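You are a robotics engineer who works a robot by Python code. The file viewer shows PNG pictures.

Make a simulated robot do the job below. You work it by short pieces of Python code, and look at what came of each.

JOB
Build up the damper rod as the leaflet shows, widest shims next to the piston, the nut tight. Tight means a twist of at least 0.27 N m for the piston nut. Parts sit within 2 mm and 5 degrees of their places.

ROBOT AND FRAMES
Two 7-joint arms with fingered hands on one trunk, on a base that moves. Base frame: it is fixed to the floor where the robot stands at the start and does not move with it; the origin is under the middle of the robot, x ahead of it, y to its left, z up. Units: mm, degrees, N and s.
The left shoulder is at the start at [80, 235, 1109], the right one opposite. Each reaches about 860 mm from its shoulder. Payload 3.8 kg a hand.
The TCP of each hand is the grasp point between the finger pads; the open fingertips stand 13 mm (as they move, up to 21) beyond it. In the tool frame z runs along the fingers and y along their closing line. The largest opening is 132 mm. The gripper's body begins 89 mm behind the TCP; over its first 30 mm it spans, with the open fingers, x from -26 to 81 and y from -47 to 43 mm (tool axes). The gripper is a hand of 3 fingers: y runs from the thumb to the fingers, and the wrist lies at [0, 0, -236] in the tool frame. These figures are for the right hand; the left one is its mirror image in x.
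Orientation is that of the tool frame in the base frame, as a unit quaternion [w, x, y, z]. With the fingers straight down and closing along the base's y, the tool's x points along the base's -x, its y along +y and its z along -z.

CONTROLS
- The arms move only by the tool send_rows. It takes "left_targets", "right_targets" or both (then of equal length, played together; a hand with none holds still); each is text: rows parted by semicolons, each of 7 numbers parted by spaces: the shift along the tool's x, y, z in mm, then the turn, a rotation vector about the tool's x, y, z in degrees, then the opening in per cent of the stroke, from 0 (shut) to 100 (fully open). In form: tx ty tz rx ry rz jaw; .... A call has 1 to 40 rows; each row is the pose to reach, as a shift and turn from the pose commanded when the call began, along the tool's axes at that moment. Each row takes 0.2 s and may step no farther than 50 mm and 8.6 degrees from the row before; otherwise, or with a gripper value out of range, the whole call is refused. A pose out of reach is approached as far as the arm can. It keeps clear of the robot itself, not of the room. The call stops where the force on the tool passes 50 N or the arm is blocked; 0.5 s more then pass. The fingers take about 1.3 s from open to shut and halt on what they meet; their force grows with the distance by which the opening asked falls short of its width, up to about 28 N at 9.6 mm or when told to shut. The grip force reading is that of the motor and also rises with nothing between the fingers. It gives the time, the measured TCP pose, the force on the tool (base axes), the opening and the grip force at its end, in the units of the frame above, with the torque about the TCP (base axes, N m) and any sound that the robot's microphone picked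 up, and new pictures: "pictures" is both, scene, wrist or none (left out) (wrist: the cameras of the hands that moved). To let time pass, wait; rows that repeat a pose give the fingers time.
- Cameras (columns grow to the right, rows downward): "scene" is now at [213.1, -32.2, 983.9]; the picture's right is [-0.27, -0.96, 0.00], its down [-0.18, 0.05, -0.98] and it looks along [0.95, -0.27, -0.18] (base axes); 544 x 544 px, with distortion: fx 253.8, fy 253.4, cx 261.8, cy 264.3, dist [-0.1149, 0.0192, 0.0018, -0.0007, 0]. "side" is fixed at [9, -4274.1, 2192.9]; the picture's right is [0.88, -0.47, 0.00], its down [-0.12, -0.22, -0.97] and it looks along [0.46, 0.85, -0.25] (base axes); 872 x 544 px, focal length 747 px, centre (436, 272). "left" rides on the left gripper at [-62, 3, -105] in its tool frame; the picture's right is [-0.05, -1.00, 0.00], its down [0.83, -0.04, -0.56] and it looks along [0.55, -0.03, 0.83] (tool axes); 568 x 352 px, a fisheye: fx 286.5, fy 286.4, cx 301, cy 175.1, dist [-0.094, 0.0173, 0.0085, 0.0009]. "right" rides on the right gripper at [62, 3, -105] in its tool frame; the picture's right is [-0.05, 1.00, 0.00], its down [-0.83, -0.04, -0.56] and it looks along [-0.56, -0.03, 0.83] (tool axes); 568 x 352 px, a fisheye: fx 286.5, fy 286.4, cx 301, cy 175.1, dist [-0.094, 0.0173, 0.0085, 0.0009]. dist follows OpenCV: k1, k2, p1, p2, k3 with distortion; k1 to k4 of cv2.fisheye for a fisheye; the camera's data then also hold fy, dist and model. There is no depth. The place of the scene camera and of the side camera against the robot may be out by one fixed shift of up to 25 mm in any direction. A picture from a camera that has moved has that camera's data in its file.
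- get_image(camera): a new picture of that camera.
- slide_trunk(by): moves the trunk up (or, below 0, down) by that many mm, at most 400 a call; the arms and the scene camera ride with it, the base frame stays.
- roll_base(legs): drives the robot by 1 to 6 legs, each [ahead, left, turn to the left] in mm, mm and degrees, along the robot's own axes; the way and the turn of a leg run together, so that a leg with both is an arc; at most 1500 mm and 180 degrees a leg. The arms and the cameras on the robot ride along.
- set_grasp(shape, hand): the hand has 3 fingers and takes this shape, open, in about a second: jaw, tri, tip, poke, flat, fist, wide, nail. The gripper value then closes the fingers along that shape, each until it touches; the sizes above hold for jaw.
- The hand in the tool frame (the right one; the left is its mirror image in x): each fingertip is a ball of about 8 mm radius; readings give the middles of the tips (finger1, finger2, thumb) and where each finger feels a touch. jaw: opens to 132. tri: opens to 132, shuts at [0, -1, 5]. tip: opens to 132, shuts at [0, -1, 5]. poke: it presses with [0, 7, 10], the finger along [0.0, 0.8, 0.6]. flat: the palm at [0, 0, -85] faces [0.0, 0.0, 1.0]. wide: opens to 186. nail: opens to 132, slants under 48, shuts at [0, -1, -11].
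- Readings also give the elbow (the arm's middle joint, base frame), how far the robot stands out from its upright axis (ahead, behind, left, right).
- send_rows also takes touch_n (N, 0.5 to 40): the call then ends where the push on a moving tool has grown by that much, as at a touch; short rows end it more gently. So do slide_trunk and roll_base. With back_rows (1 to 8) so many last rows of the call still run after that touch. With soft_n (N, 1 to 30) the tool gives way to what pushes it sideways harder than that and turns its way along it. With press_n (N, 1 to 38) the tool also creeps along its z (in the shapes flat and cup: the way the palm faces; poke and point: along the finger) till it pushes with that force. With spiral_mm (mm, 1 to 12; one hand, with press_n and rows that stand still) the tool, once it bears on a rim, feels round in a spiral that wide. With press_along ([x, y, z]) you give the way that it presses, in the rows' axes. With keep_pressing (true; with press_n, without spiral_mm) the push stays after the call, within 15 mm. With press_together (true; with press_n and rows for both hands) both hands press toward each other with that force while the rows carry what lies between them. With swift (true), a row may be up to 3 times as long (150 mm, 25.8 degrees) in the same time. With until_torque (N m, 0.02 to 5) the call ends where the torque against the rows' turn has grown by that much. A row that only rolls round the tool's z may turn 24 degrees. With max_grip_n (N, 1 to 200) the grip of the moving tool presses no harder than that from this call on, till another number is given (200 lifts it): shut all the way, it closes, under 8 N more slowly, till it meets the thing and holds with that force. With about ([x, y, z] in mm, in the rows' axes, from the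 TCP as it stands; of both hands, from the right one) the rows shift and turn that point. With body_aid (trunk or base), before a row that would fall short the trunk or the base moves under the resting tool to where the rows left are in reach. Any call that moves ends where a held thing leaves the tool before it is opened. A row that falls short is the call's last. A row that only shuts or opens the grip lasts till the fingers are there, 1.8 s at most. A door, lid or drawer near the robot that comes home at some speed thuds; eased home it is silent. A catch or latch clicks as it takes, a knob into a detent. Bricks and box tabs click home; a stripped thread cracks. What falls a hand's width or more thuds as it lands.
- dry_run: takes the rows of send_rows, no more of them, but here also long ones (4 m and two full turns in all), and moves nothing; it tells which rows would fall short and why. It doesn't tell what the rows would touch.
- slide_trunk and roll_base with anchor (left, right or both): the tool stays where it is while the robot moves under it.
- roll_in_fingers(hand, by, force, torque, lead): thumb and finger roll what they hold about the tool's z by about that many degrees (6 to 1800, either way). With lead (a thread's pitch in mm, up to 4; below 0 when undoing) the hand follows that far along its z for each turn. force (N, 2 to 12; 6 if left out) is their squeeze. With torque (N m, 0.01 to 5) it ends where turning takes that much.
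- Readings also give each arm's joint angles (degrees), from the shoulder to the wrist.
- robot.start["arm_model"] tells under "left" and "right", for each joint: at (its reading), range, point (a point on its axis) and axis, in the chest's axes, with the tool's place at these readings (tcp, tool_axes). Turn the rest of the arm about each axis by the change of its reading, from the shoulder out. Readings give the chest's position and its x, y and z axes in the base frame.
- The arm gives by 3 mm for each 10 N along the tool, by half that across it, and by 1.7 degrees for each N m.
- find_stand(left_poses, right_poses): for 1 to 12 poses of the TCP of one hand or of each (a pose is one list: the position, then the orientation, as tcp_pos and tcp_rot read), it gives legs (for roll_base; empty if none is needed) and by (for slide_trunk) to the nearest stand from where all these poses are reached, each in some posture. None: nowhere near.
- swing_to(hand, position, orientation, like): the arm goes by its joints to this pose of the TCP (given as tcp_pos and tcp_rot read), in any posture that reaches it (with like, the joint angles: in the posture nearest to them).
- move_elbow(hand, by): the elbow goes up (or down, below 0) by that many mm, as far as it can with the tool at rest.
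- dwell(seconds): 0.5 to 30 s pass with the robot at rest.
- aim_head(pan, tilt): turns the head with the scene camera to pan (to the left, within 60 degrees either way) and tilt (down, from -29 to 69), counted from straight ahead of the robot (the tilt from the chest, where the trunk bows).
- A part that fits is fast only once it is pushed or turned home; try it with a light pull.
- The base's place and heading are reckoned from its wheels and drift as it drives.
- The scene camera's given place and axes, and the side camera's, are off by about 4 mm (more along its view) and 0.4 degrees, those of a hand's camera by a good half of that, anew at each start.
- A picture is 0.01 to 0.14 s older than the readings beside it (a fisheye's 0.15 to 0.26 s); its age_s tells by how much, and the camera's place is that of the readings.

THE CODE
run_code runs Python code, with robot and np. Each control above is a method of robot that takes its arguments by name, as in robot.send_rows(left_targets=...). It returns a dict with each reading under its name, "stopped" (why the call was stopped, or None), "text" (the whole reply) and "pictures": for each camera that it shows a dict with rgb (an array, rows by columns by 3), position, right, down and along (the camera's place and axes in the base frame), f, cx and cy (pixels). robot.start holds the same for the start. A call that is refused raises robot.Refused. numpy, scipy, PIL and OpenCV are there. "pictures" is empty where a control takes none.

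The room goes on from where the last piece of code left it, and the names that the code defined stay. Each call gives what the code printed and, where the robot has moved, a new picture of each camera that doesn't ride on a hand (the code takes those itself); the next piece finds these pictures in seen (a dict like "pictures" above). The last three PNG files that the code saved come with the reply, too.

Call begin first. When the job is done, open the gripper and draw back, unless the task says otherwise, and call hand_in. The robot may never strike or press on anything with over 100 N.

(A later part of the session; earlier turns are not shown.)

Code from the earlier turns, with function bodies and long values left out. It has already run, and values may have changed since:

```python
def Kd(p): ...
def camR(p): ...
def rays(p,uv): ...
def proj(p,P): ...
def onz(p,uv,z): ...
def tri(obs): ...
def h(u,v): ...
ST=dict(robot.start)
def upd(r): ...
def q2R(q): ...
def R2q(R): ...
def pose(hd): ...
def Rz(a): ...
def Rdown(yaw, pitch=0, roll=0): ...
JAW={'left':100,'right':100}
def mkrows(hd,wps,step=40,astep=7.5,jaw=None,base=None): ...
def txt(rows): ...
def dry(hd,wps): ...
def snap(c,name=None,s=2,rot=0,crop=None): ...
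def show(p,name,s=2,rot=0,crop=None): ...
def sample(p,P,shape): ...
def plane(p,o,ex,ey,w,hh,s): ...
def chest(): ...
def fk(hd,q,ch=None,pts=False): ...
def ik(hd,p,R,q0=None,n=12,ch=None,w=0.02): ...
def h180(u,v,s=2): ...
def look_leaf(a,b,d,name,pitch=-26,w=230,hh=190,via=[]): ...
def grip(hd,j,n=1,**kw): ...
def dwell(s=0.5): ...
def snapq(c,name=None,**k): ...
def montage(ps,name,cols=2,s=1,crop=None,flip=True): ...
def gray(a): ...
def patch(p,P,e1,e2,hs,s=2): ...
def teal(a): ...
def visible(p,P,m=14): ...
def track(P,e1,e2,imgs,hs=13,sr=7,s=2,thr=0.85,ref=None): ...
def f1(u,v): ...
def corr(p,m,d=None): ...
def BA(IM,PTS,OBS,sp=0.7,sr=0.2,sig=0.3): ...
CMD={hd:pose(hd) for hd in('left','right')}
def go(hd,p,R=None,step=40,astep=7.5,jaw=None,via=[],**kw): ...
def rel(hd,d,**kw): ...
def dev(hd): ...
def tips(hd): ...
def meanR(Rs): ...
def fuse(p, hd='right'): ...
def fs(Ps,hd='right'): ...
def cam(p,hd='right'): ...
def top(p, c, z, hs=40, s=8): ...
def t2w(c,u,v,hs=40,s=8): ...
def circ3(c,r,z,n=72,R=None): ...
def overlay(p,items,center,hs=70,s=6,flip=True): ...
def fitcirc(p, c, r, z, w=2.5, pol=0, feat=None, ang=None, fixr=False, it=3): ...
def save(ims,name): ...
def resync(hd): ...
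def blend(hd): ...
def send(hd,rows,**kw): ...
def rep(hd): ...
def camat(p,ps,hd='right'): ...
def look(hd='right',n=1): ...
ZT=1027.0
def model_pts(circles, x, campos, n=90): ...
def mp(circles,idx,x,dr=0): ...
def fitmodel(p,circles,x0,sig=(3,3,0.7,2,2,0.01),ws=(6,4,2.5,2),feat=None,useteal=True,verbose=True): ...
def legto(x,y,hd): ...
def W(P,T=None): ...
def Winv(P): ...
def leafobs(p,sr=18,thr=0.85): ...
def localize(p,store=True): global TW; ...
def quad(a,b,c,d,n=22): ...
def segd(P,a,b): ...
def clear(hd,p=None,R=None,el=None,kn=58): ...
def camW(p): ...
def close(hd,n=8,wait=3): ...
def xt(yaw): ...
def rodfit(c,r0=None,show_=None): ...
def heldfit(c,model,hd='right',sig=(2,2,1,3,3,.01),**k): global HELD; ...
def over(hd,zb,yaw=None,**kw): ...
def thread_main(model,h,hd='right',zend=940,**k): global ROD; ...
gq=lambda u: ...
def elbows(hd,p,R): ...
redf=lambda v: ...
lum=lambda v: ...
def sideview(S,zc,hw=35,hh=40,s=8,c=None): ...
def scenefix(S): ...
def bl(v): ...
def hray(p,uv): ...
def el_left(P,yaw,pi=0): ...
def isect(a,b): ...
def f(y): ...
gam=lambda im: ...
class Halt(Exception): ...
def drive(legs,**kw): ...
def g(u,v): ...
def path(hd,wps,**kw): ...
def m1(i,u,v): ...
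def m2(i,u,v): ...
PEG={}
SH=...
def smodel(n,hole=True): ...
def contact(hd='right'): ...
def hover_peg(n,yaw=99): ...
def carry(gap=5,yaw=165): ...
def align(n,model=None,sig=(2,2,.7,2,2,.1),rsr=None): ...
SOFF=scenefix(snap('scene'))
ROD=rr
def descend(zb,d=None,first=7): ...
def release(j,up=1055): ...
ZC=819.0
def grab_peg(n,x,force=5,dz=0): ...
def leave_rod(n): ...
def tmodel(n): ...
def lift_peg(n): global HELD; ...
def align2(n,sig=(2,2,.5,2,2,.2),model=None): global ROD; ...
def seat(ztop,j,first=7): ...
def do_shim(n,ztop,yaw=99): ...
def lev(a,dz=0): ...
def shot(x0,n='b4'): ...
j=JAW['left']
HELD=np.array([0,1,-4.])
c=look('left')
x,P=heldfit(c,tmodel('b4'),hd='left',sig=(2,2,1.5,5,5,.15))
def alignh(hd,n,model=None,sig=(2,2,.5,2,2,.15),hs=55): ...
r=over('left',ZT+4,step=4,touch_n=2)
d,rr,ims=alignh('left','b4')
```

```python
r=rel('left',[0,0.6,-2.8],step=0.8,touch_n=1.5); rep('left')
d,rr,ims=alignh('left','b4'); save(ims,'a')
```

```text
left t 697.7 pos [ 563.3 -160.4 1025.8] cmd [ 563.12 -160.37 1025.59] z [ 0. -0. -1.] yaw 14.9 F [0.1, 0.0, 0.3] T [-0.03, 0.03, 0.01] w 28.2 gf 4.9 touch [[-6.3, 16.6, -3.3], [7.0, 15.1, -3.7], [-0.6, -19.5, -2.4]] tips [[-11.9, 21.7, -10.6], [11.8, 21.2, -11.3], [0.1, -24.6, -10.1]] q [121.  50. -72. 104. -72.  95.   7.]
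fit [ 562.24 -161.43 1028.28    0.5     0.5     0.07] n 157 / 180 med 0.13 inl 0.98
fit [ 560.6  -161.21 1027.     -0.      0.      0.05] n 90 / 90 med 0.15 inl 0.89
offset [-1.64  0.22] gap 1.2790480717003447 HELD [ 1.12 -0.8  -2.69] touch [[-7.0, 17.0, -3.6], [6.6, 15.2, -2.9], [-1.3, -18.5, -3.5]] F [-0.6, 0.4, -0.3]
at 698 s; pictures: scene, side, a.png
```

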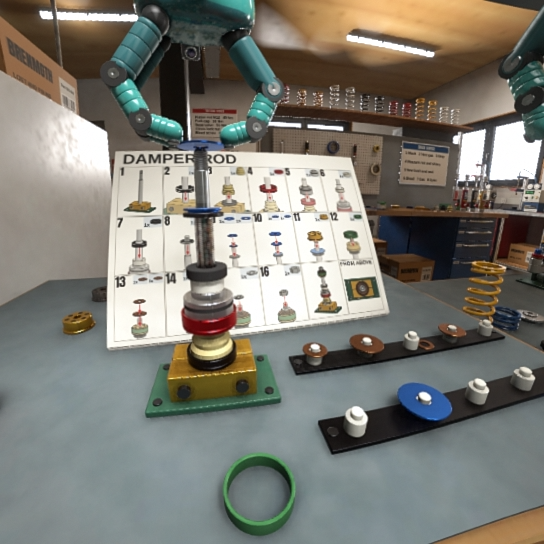

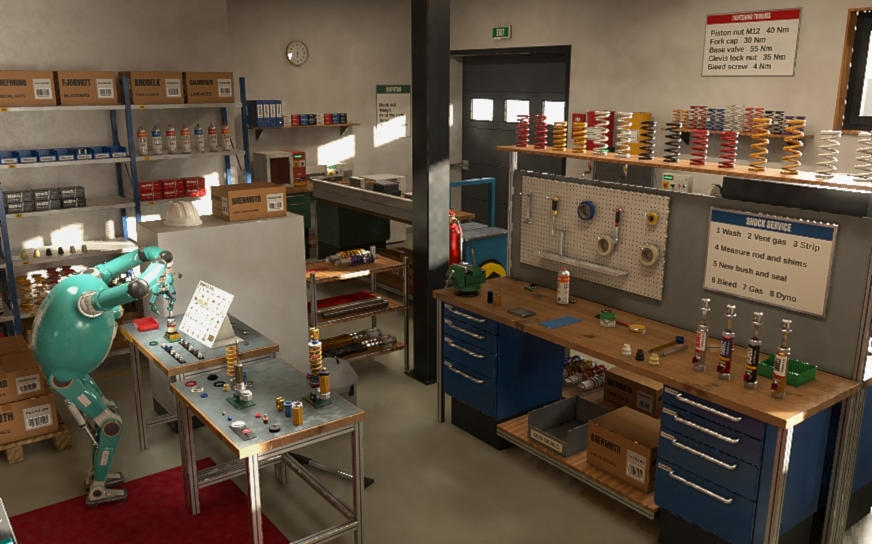

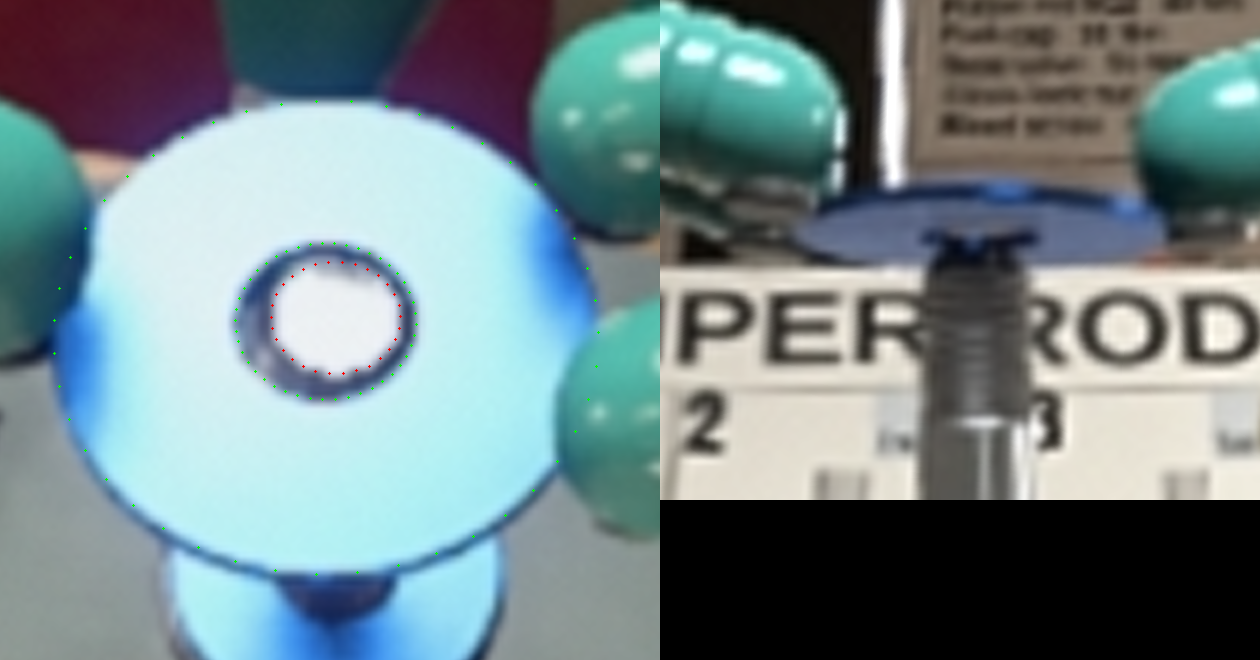

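```python
def alignh(hd,n,model=None,sig=(2,2,.05,2,2,.3),hs=55,zt=1026.0):
    c=look(hd,2); x,P=heldfit(c,model or tmodel(n),hd=hd,sig=sig)
    rr,P2=fitmodel(c,[(4.55,0,'all')],[*ROD,zt],sig=(3,3,.01,.01,.01,.08),ws=(4,3,2,1.5),useteal=False,feat=lum)
    d=rr[:2]-x[:2]; S=snap('scene'); sv,e=sideview(S,ZT,30,25,10)
    print('offset',d,'part is right of rod by %.2f'%(-d@e[:2]),'gap',x[2]-zt,'HELD',HELD,'touch',ST[hd+'_touch'],'F',ST[hd+'_force'])
    return d,rr[:2],[overlay(c,[(P[::2],(0,255,0)),(P2[::3],(255,0,0))],x[:3],hs=hs,s=330//hs),sv]
HELD[2]=-3.0; ROD=np.array([560.0,-161.4])
r=rel('left',[-2.3,0.05,0],step=1.2); r=rel('left',[0,0,-1],step=0.5,touch_n=1.5); rep('left')
d,rr,ims=alignh('left','b4'); save(ims,'a')
```

```text
left t 699.5 pos [ 561.7 -161.6 1025.2] cmd [ 561.2  -160.58 1024.83] z [ 0. -0. -1.] yaw 14.9 F [-0.3, 0.6, -1.2] T [-0.02, -0.02, 0.0] w 28.2 gf 4.7 touch [[-6.6, 17.3, -3.2], [6.4, 15.2, -3.1], [-0.6, -19.1, -3.5]] tips [[-11.9, 21.7, -10.6], [11.8, 21.2, -11.3], [0.1, -24.6, -10.1]] q [120.  51. -72. 104. -72.  94.   7.]
fit [ 560.49 -161.6  1027.82    0.56    0.34    0.05] n 158 / 180 med 0.16 inl 0.97
fit [ 559.41 -162.37 1026.     -0.      0.      0.21] n 90 / 90 med 0.22 inl 0.83
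offset [-1.08 -0.76] part is right of rod by -0.53 gap 1.8204082162988016 HELD [ 0.94 -0.82 -2.99] touch [[-7.5, 16.6, -2.8], [7.0, 16.0, -3.1], [-1.4, -19.4, -3.1]] F [-0.4, 0.4, 0.0]
at 700 s; pictures: scene, side, a.png
```

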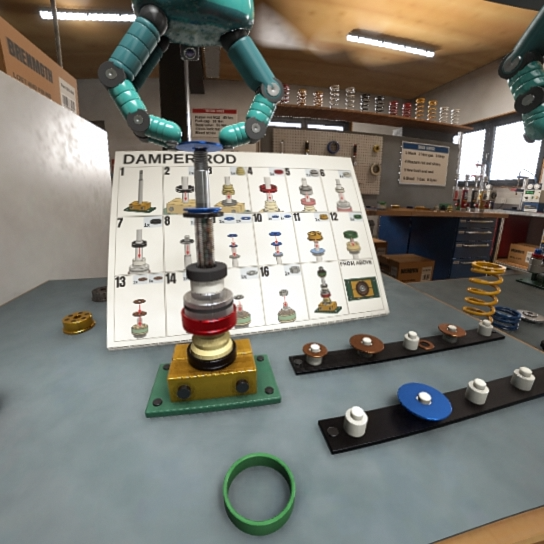

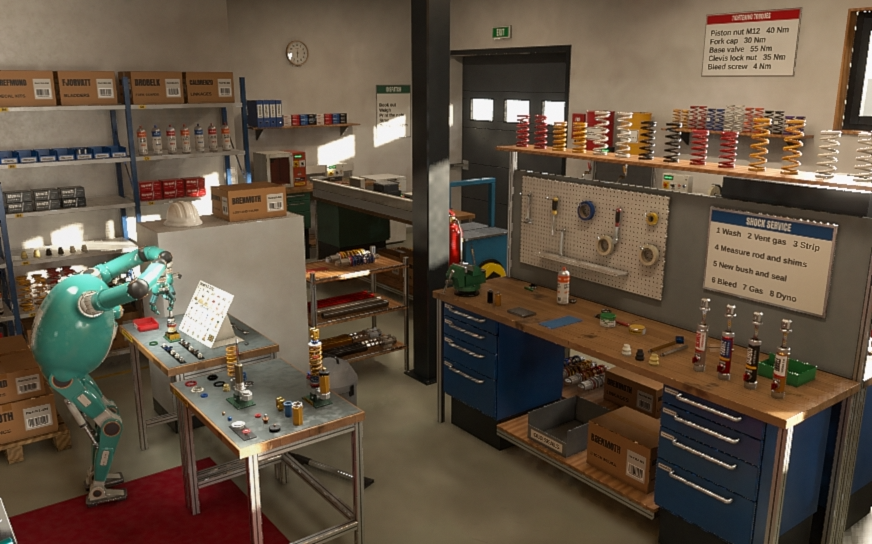

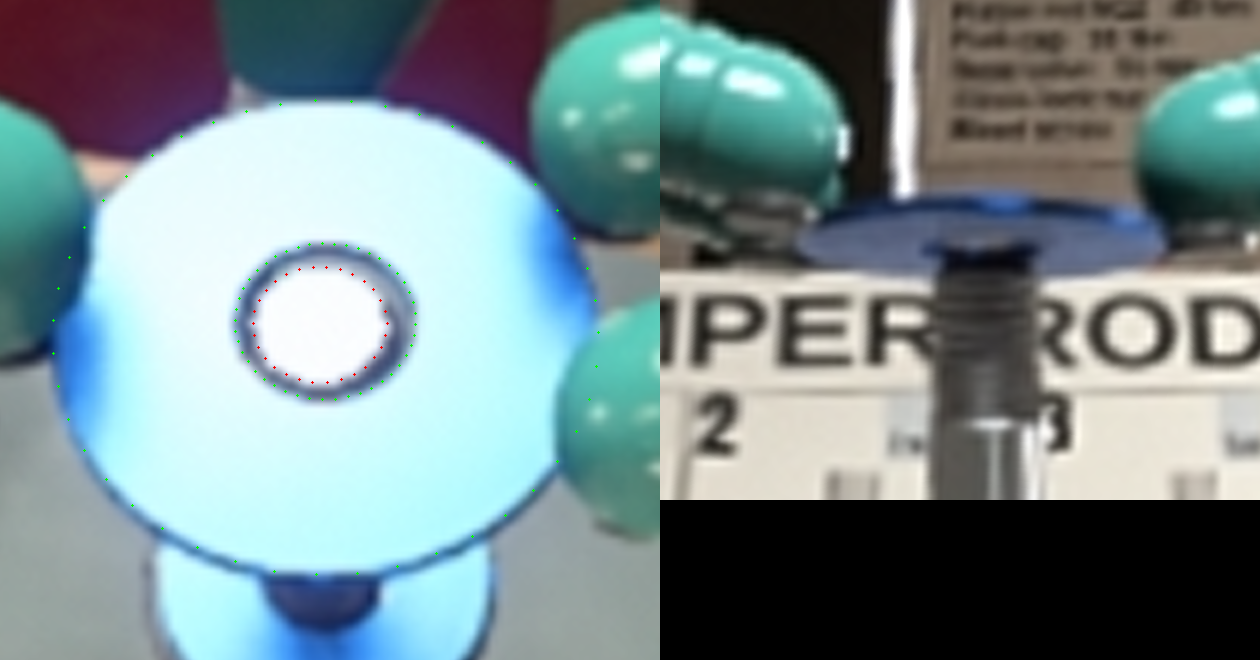

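```python
r=rel('left',[-1.0,-0.5,-1.0],step=0.6,touch_n=1.5); rep('left')
d,rr,ims=alignh('left','b4'); save(ims,'a')
if np.linalg.norm(d)<0.8:
    r=rel('left',[d[0]*.7,d[1]*.7,-2.5],step=0.5,touch_n=1.5); rep('left')
    d,rr,ims=alignh('left','b4'); save(ims,'b')
```

```text
left t 701.1 pos [ 559.4 -161.8 1023.7] cmd [ 560.06 -161.2  1023.81] z [ 0. -0. -1.] yaw 14.9 F [-0.3, 0.4, -0.3] T [0.01, 0.01, 0.01] w 28.2 gf 4.9 touch [[-7.8, 16.9, -3.1], [6.7, 16.3, -3.6], [-1.3, -19.1, -2.6]] tips [[-11.9, 21.7, -10.6], [11.8, 21.2, -11.3], [0.1, -24.6, -10.1]] q [120.  50. -72. 105. -73.  94.   8.]
fit [ 559.29 -162.19 1026.8     0.25    0.1     0.03] n 157 / 180 med 0.17 inl 0.82
fit [ 559.58 -162.5  1026.     -0.     -0.      0.14] n 90 / 90 med 0.12 inl 0.97
offset [ 0.29 -0.3 ] part is right of rod by -0.36 gap 0.797862532448562 HELD [ 1.   -0.77 -2.99] touch [[-6.5, 16.7, -3.0], [6.4, 16.4, -3.2], [-1.6, -19.0, -3.5]] F [0.1, -0.8, 0.1]
left t 703.3 pos [ 560.4 -162.5 1020. ] cmd [ 560.29 -161.59 1021.09] z [ 0. -0. -1.] yaw 14.9 F [-0.6, 1.0, -0.2] T [0.02, 0.0, 0.03] w 27.4 gf 4.8 touch [[-7.1, 17.5, -1.6], [7.4, 15.4, -3.9], [-2.1, -18.4, -2.4]] tips [[-12.4, 22.3, -9.8], [11.8, 21.2, -11.3], [0.1, -24.6, -10.1]] q [120.  50. -72. 105. -73.  94.   8.]
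fit [ 558.88 -162.65 1024.08   -2.05    5.95   -1.15] n 139 / 180 med 0.28 inl 0.64
fit [ 559.98 -162.34 1026.     -0.      0.      0.25] n 90 / 90 med 0.13 inl 1.00
offset [1.1  0.31] part is right of rod by 0.08 gap -1.9166535421904882 HELD [ 1.63 -0.67 -3.  ] touch [[-7.2, 16.8, -1.8], [7.2, 16.2, -2.9], [-1.9, -18.6, -3.5]] F [-0.6, 0.0, 0.0]
at 704 s; pictures: scene, side, a.png, b.png
```

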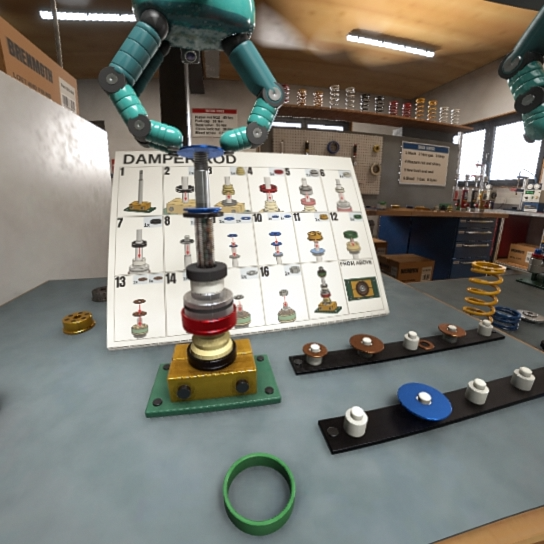

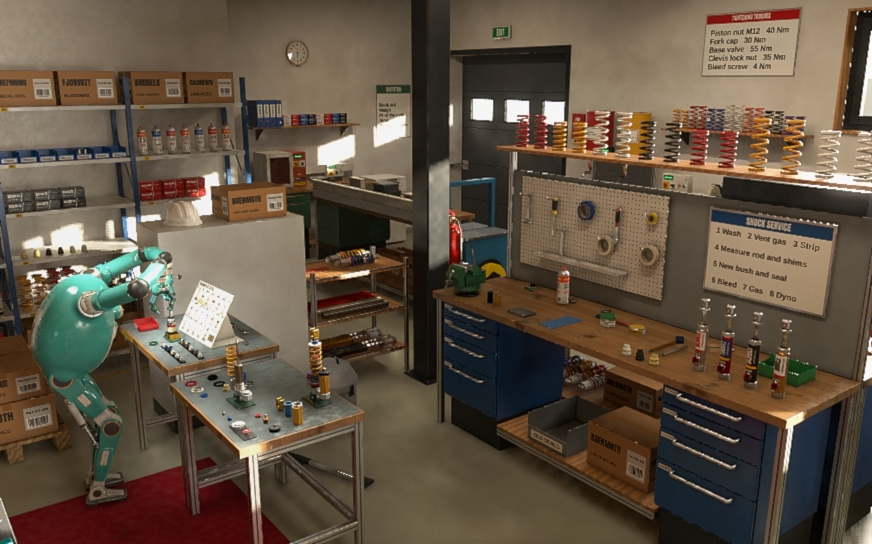

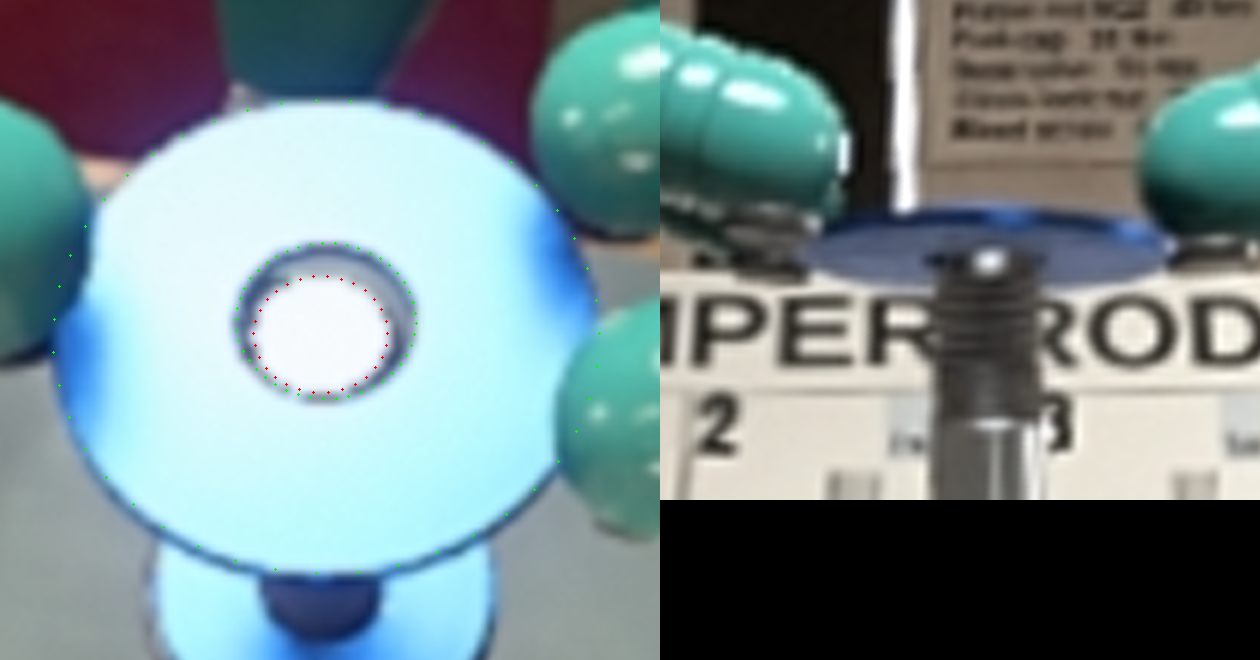

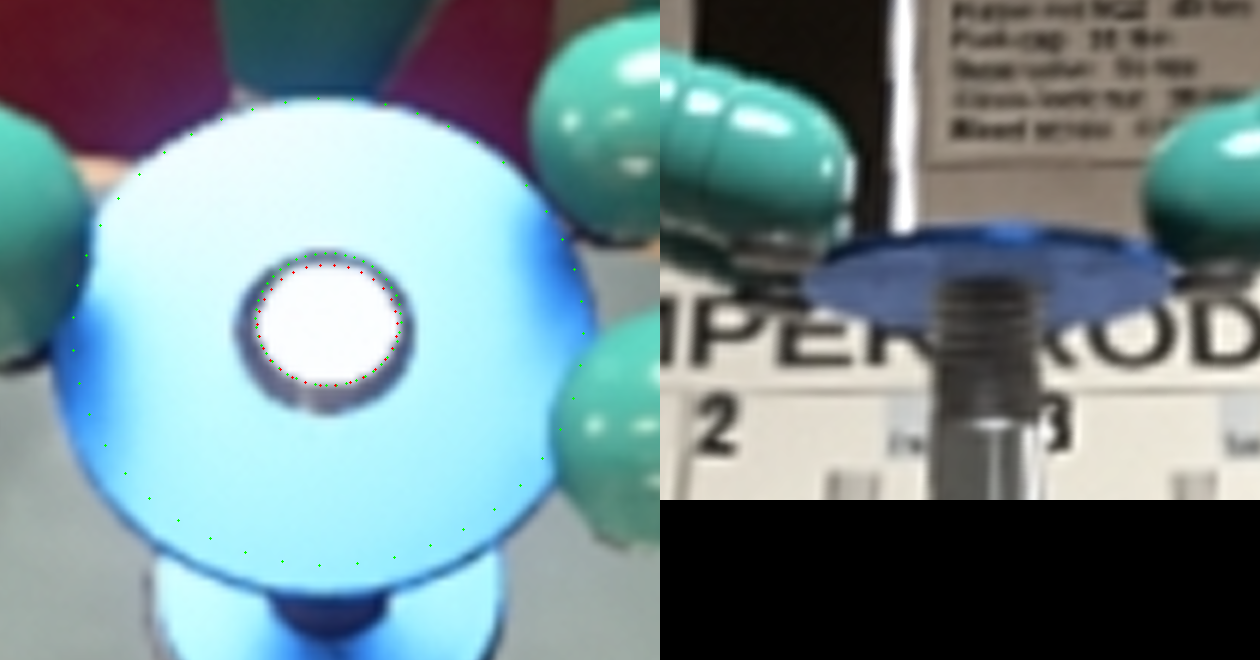

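```python
r=rel('left',[0.6,0.1,-4],step=0.6,touch_n=1.5); rep('left')
c=look('left',2); S=snap('scene'); HELD[:]=[0.3,-0.8,-3]
x,P=heldfit(c,[(19,0.9,'all')],hd='left',sig=(2,2,1,6,6,.1),ws=(8,6,4,2.5,2))
rr,P2=fitmodel(c,[(4.55,0,'all')],[*ROD,1026],sig=(3,3,.01,.01,.01,.08),ws=(4,3,2,1.5),useteal=False,feat=lum); print(HELD,rr[:2]-x[:2])
save([overlay(c,[(P[::2],(0,255,0)),(P2[::3],(255,0,0))],x[:3],hs=55,s=6),sideview(S,ZT-5,30,25,10)[0]],'a')
```

```text
STOPPED: stopped in row 7 (left hand): the force on the tool changed by as much as was asked; the commanded pose now lies on the row's line, as far along as th
left t 705.9 pos [ 560.9 -162.2 1017.9] cmd [ 560.9 -162.2 1017.9] z [ 0. -0. -1.] yaw 14.9 F [-1.2, -0.4, 0.6] T [0.02, 0.01, 0.0] w 27.4 gf 5.1 touch [[-7.3, 17.1, -3.4], [7.0, 15.8, -4.2], [-2.1, -19.2, -2.3]] tips [[-12.4, 22.3, -9.8], [11.8, 21.2, -11.3], [0.1, -24.6, -10.1]] q [120.  50. -72. 105. -73.  94.   8.]
fit [ 560.59 -163.19 1020.69   -1.81    5.27   -0.01] n 46 / 90 med 0.18 inl 0.93
fit [ 560.16 -163.04 1026.      0.     -0.      0.09] n 88 / 90 med 0.11 inl 0.93
[ 0.54 -0.89 -2.79] [-0.44  0.14]
at 706 s; pictures: scene, side, a.png
```

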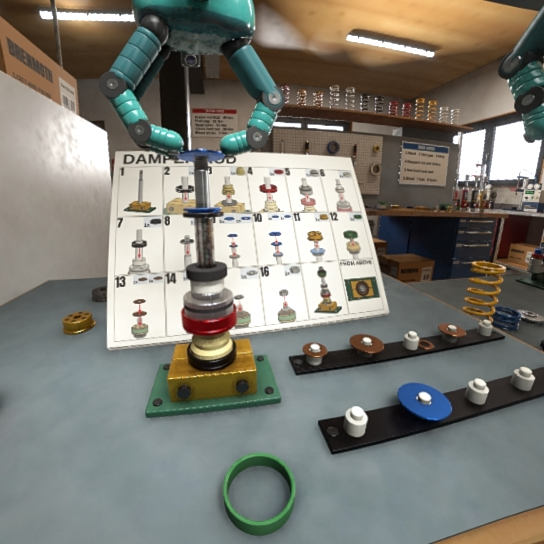

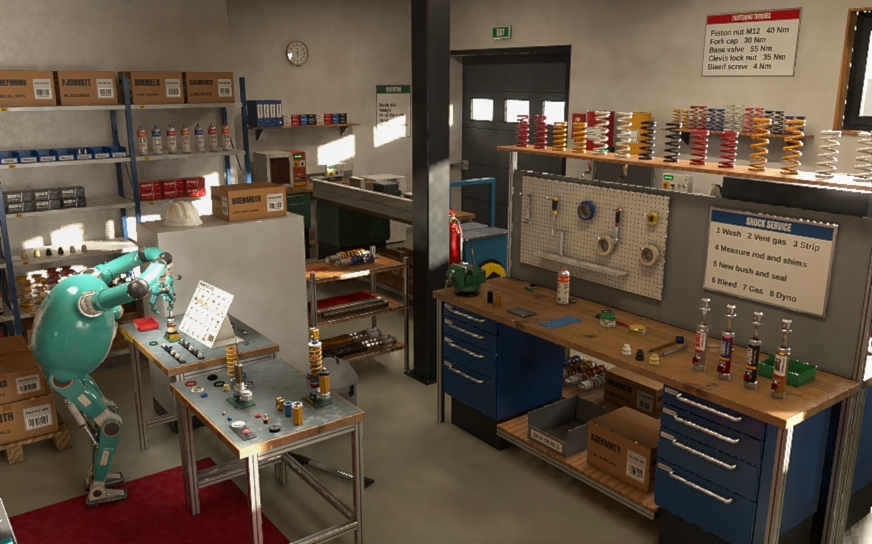

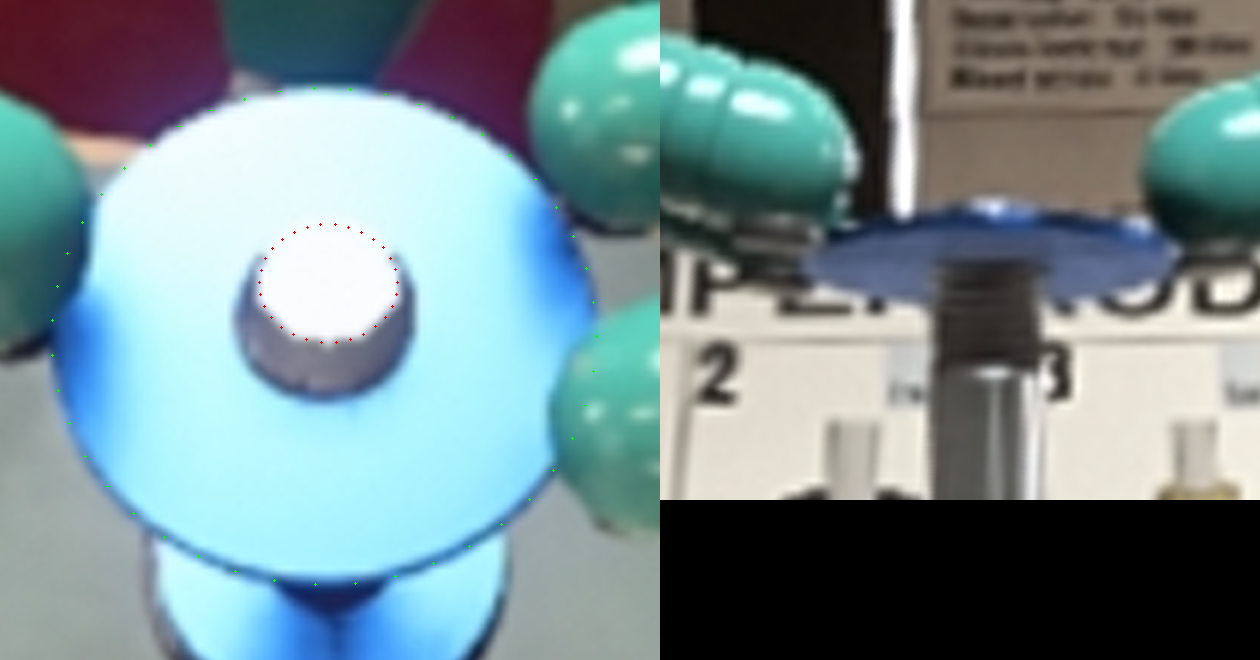

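```python
r=rel('left',[-0.5,0.1,-3],step=1,touch_n=2.5); rep('left')
if not r['stopped']:
    zb=(CMD['left'][0]+CMD['left'][1]@HELD)[2]
    r=rel('left',[0,0,983-zb],step=1.6,touch_n=2.5); rep('left')
c=look('left',1); S=snap('scene'); zb=(CMD['left'][0]+CMD['left'][1]@HELD)[2]; print(zb)
save([overlay(c,[],[*ROD,zb],hs=65,s=5),sideview(S,zb,30,25,10)[0]],'a')
```

```text
left t 707.5 pos [ 560.  -161.7 1014.1] cmd [ 560.2 -161.9 1014.5] z [ 0. -0. -1.] yaw 14.9 F [0.7, -0.2, -0.4] T [-0.01, 0.01, 0.0] w 27.4 gf 5.2 touch [[-7.0, 16.8, -3.3], [7.0, 16.1, -3.3], [-1.3, -19.0, -2.9]] tips [[-12.4, 22.3, -9.8], [11.8, 21.2, -11.3], [0.1, -24.6, -10.1]] q [120.  50. -72. 105. -74.  94.   8.]
STOPPED: stopped in row 4 (left hand): the force on the tool changed by as much as was asked; the commanded pose now lies on the row's line, as far along as th
left t 708.9 pos [ 559.5 -160.3 1010.7] cmd [ 559.5 -160.3 1010.7] z [ 0. -0. -1.] yaw 14.9 F [0.5, 0.0, 0.8] T [0.0, 0.01, -0.01] w 27.2 gf 5.1 touch [[-6.1, 16.3, -3.1], [6.9, 15.4, -3.1], [-2.0, -20.2, -2.4]] tips [[-11.7, 20.3, -11.0], [11.9, 19.7, -10.6], [0.1, -24.6, -10.1]] q [119.  50. -72. 106. -74.  93.   8.]
1013.4906495510653
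at 709 s; pictures: scene, side, a.png
```

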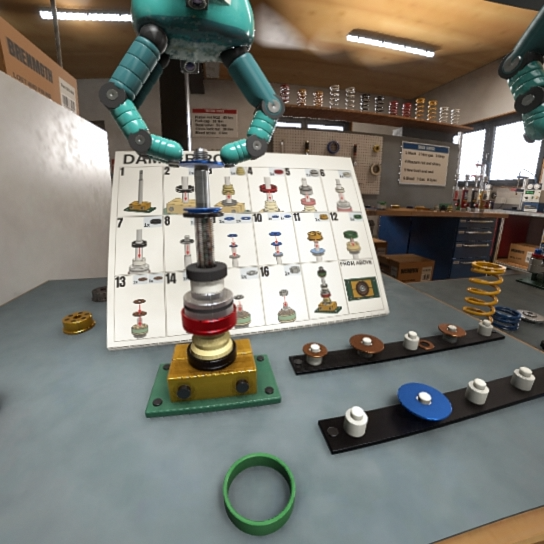

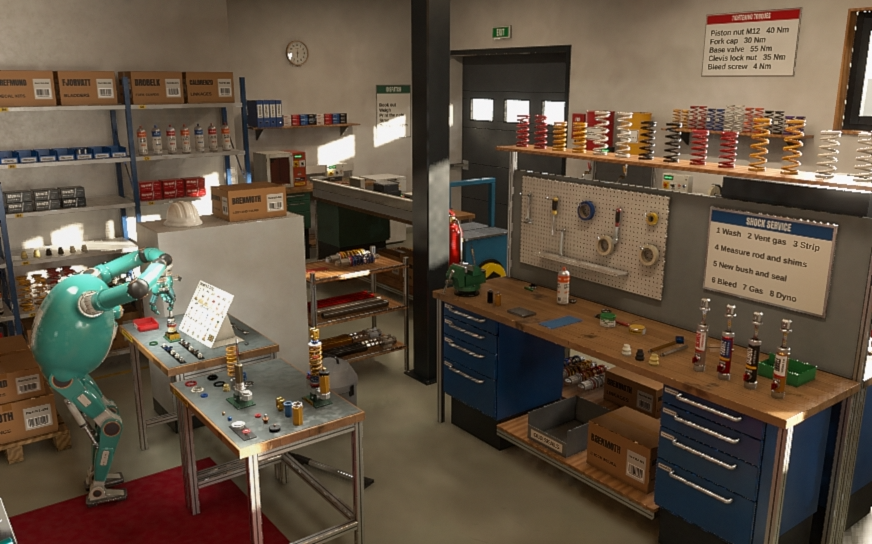

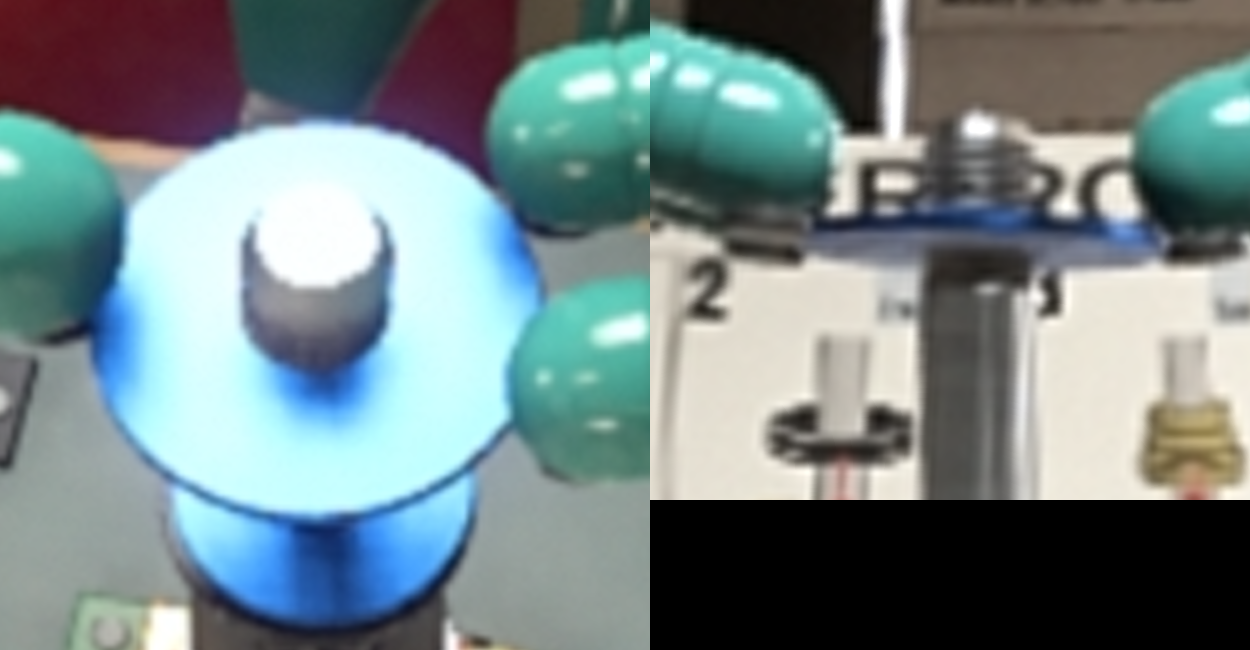

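```python
r=rel('left',[0.2,-0.4,982-zb],step=1.6,touch_n=4); rep('left')
zb=(CMD['left'][0]+CMD['left'][1]@HELD)[2]; print(zb); S=snap('scene')
save([sideview(S,zb,30,25,10)[0]],'a')
```

```text
left t 713.8 pos [ 560.1 -161.3  978.1] cmd [ 559.9  -161.    978.65] z [ 0. -0. -1.] yaw 14.9 F [-0.3, -0.6, -0.3] T [-0.03, 0.02, -0.02] w 27.1 gf 5.2 touch [[-7.1, 17.2, -3.9], [6.7, 15.5, -3.4], [-2.4, -19.6, -3.3]] tips [[-12.0, 22.8, -11.2], [12.5, 21.2, -9.7], [0.1, -24.6, -10.1]] q [116.  50. -74. 107. -77.  91.   9.]
981.4448967327963
at 714 s; pictures: scene, side, a.png
```

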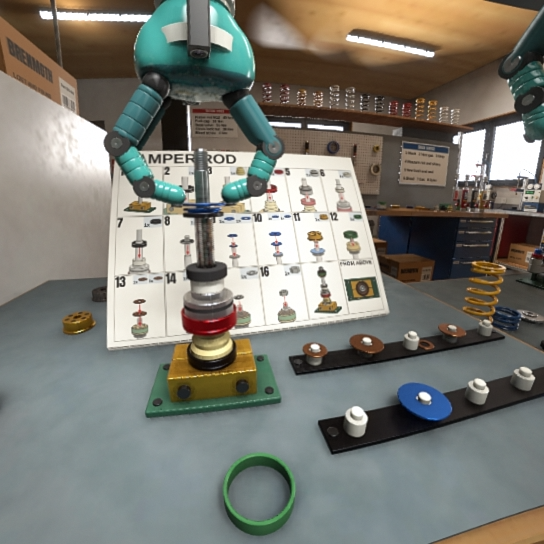

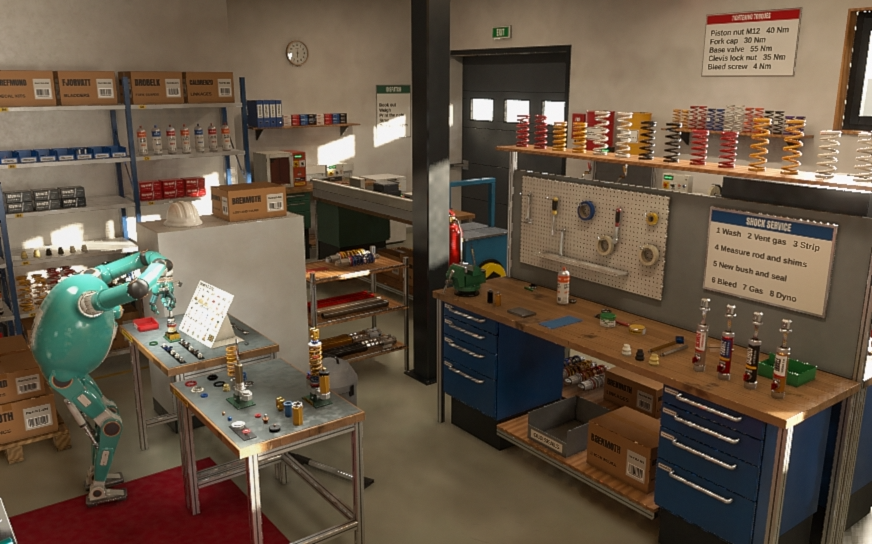

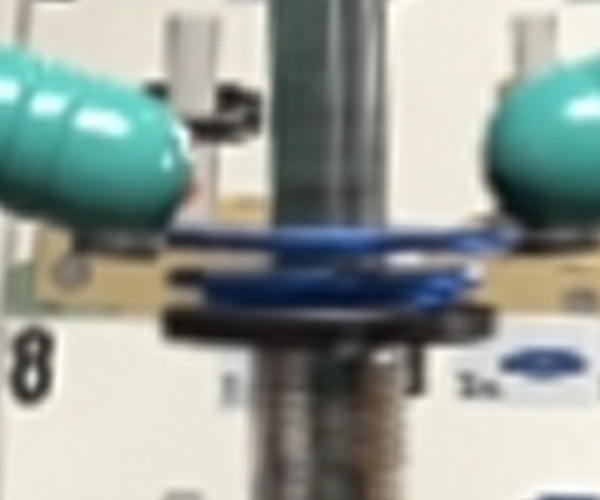

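```python
r=rel('left',[0,0,-1.6],step=0.6,touch_n=2.5)
grip('left',47/1.32,n=3); dwell(0.5)
c=look('left'); S=snap('scene')
p=CMD['left'][0]; go('left',[p[0],p[1],1050],step=15)
path('left',[([530,-20,1060],Rdown(30)),([500,70,1040],Rdown(45))],step=35)
S2=snap('scene')
save([overlay(c,[],[*ROD,980],hs=65,s=4),sideview(S,980,30,25,10)[0],sideview(S2,980,30,25,10)[0]],'a')
```

```text
at 721 s; pictures: scene, side, a.png
```

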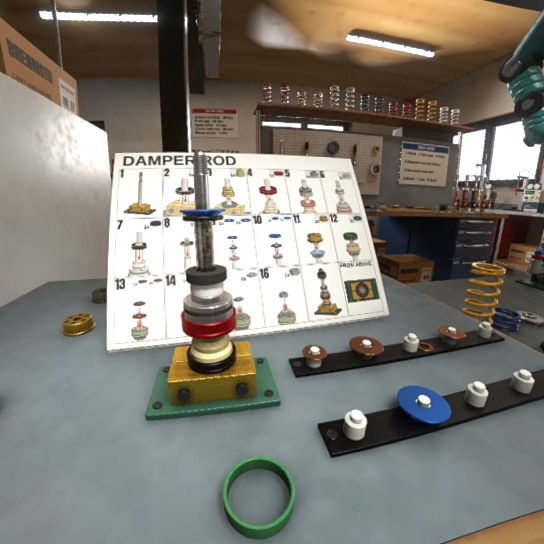

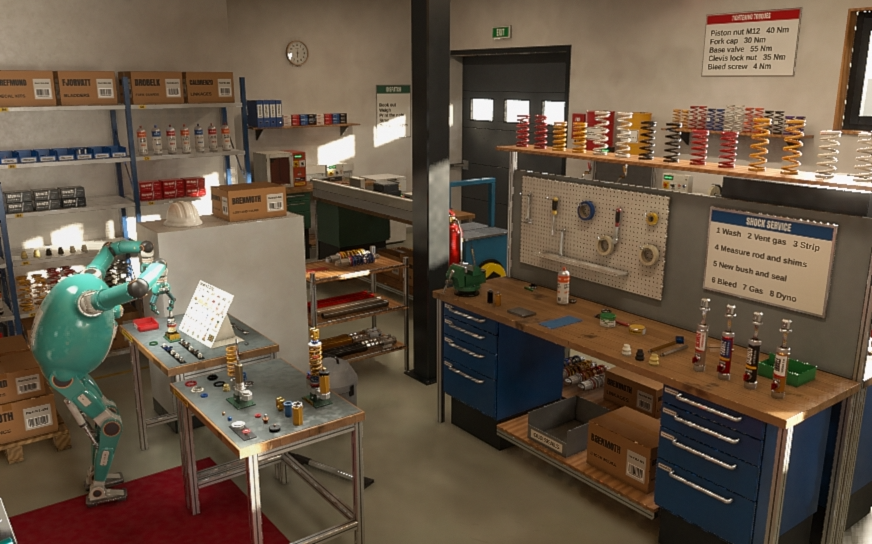

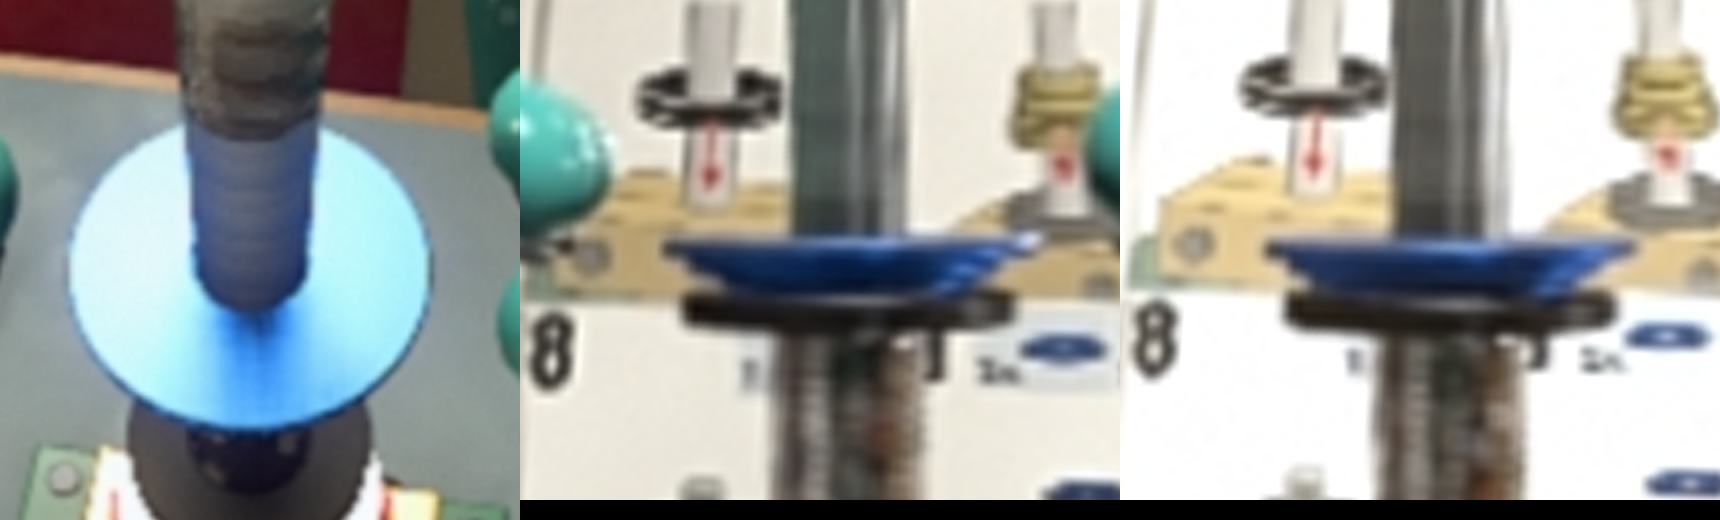

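```python
ROD=np.array([561.3,-161.9])
for k in ('b3','b1','b4','b2','r1','r2','r3','r4'): SH[k]=(SH[k][0],1.7)
r=upd(robot.set_grasp(shape='nail',hand='right')); JAW['right']=100
def hoverN(n,yaw=99):
    r,th=SH[n]; j=min(47,2*r+8)/1.32
    path('right',[([*PEG[n],880],Rdown(yaw))],step=30,jaw=j)
    go('right',[*PEG[n],828],step=12)
    c=look(); x,P=fitmodel(c,smodel(n,False),[*PEG[n],ZC],sig=(3,3,.3,.3,.3,.3))
    return c,x,P
def grabN(n,x,force=5,dz=0):
    p=np.r_[x[:2],ZC-3.8+dz]+0.7*CMD['right'][1][:,1]
    rr=go('right',p,step=3,touch_n=2)
    if rr['stopped']: raise Halt()
    close('right',force,wait=4)
n='b2'
c,x,P=hoverN(n); rep('right')
save([gam(overlay(c,[(P[::2],(0,255,0))],x[:3],hs=90,s=5))],'a')
```

```text
fit [ 510.2  -349.85  819.      0.2     0.02   -0.07] n 86 / 86 med 0.20 inl 0.90
right t 726.0 pos [ 513.2 -353.2  827.3] cmd [ 512.74 -351.39  828.73] z [-0. -0. -1.] yaw 99.5 F [0.3, -0.4, -0.8] T [-0.01, -0.03, 0.03] w 48.3 gf 0.1 touch None tips [[12.4, 31.6, -11.0], [-11.6, 30.7, -10.6], [-0.8, -32.5, -11.8]] q [102.  64. -87. 126. -95.  75.  74.]
at 726 s; pictures: scene, side, a.png
```

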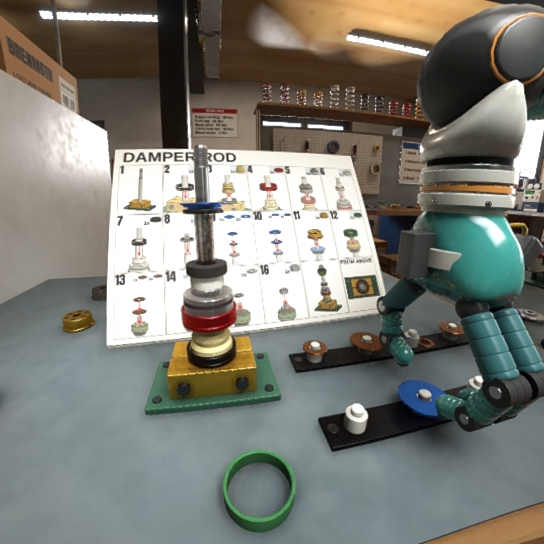

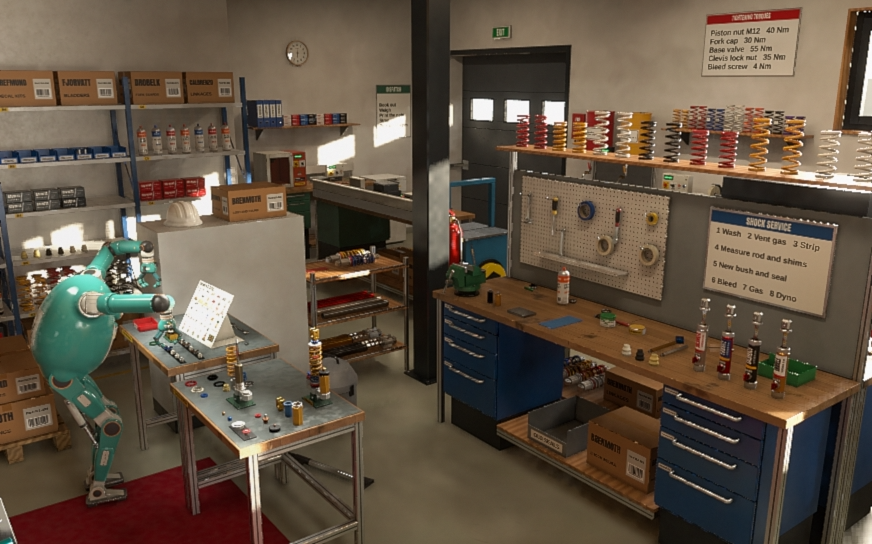

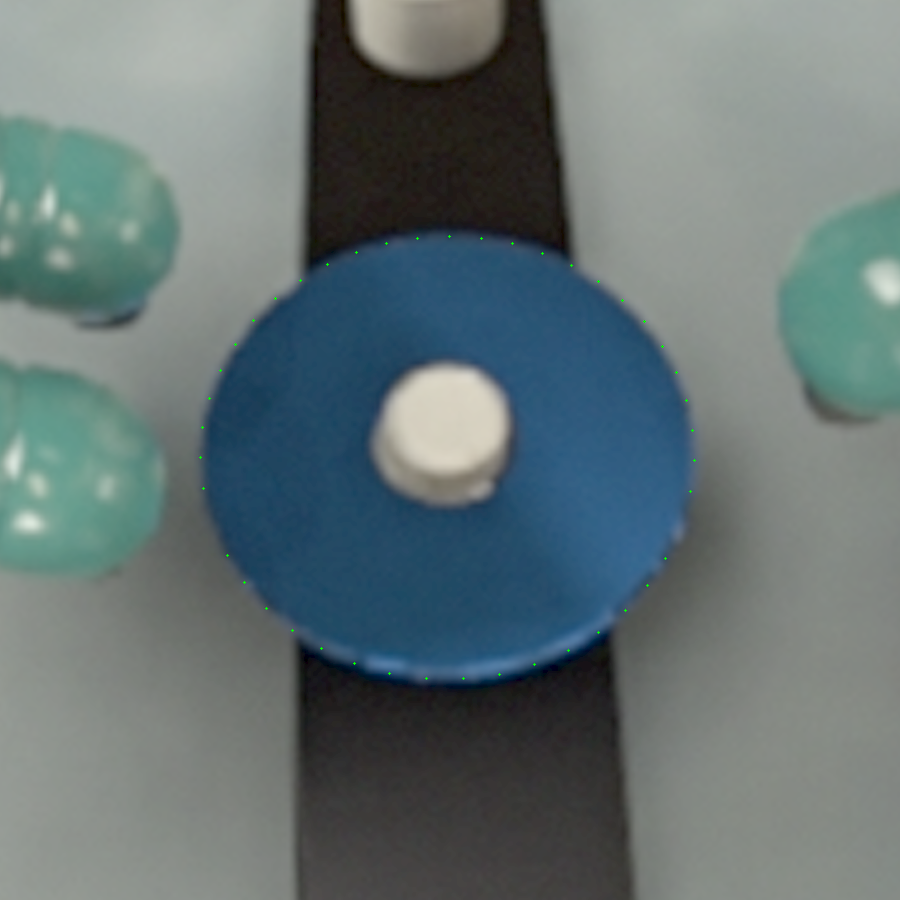

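```python
p=np.r_[x[:2],ZC-3.8]+0.7*CMD['right'][1][:,1]
rr=go('right',p,step=3,touch_n=2); rep('right')
c=look('right',2); x,P=fitmodel(c,smodel(n,False),[*x[:2],ZC],sig=(3,3,3,.3,.3,.01)); p,R=c['tcp']; print(R.T@(x[:3]-p))
x2,P=fitmodel(c,tmodel(n)[:1],[*x[:2],ZC],sig=(3,3,3,.3,.3,.01)); print(R.T@(x2[:3]-p))
S=snap('scene')
save([gam(overlay(c,[(P[::2],(0,255,0))],x[:3],hs=90,s=4)),overlay(S,[],x[:3]+SOFF,hs=60,s=6,flip=False)],'a')
```

```text
right t 727.3 pos [ 510.4 -351.4  814.9] cmd [ 509.73 -350.32  815.12] z [-0. -0. -1.] yaw 99.5 F [0.0, -0.9, 0.2] T [-0.03, -0.02, 0.03] w 48.3 gf 0.1 touch None tips [[12.4, 31.6, -11.0], [-11.6, 30.7, -10.6], [-0.8, -32.5, -11.8]] q [100.  64. -88. 126. -97.  74.  75.]
fit [ 510.22 -349.5   818.58    0.16   -0.01   -0.  ] n 88 / 88 med 0.22 inl 0.90
[-0.73 -0.61 -3.46]
fit [ 510.26 -350.26  819.95    0.4    -0.03    0.  ] n 90 / 90 med 0.27 inl 0.78
[ 0.03 -0.53 -4.83]
at 728 s; pictures: scene, side, a.png
```

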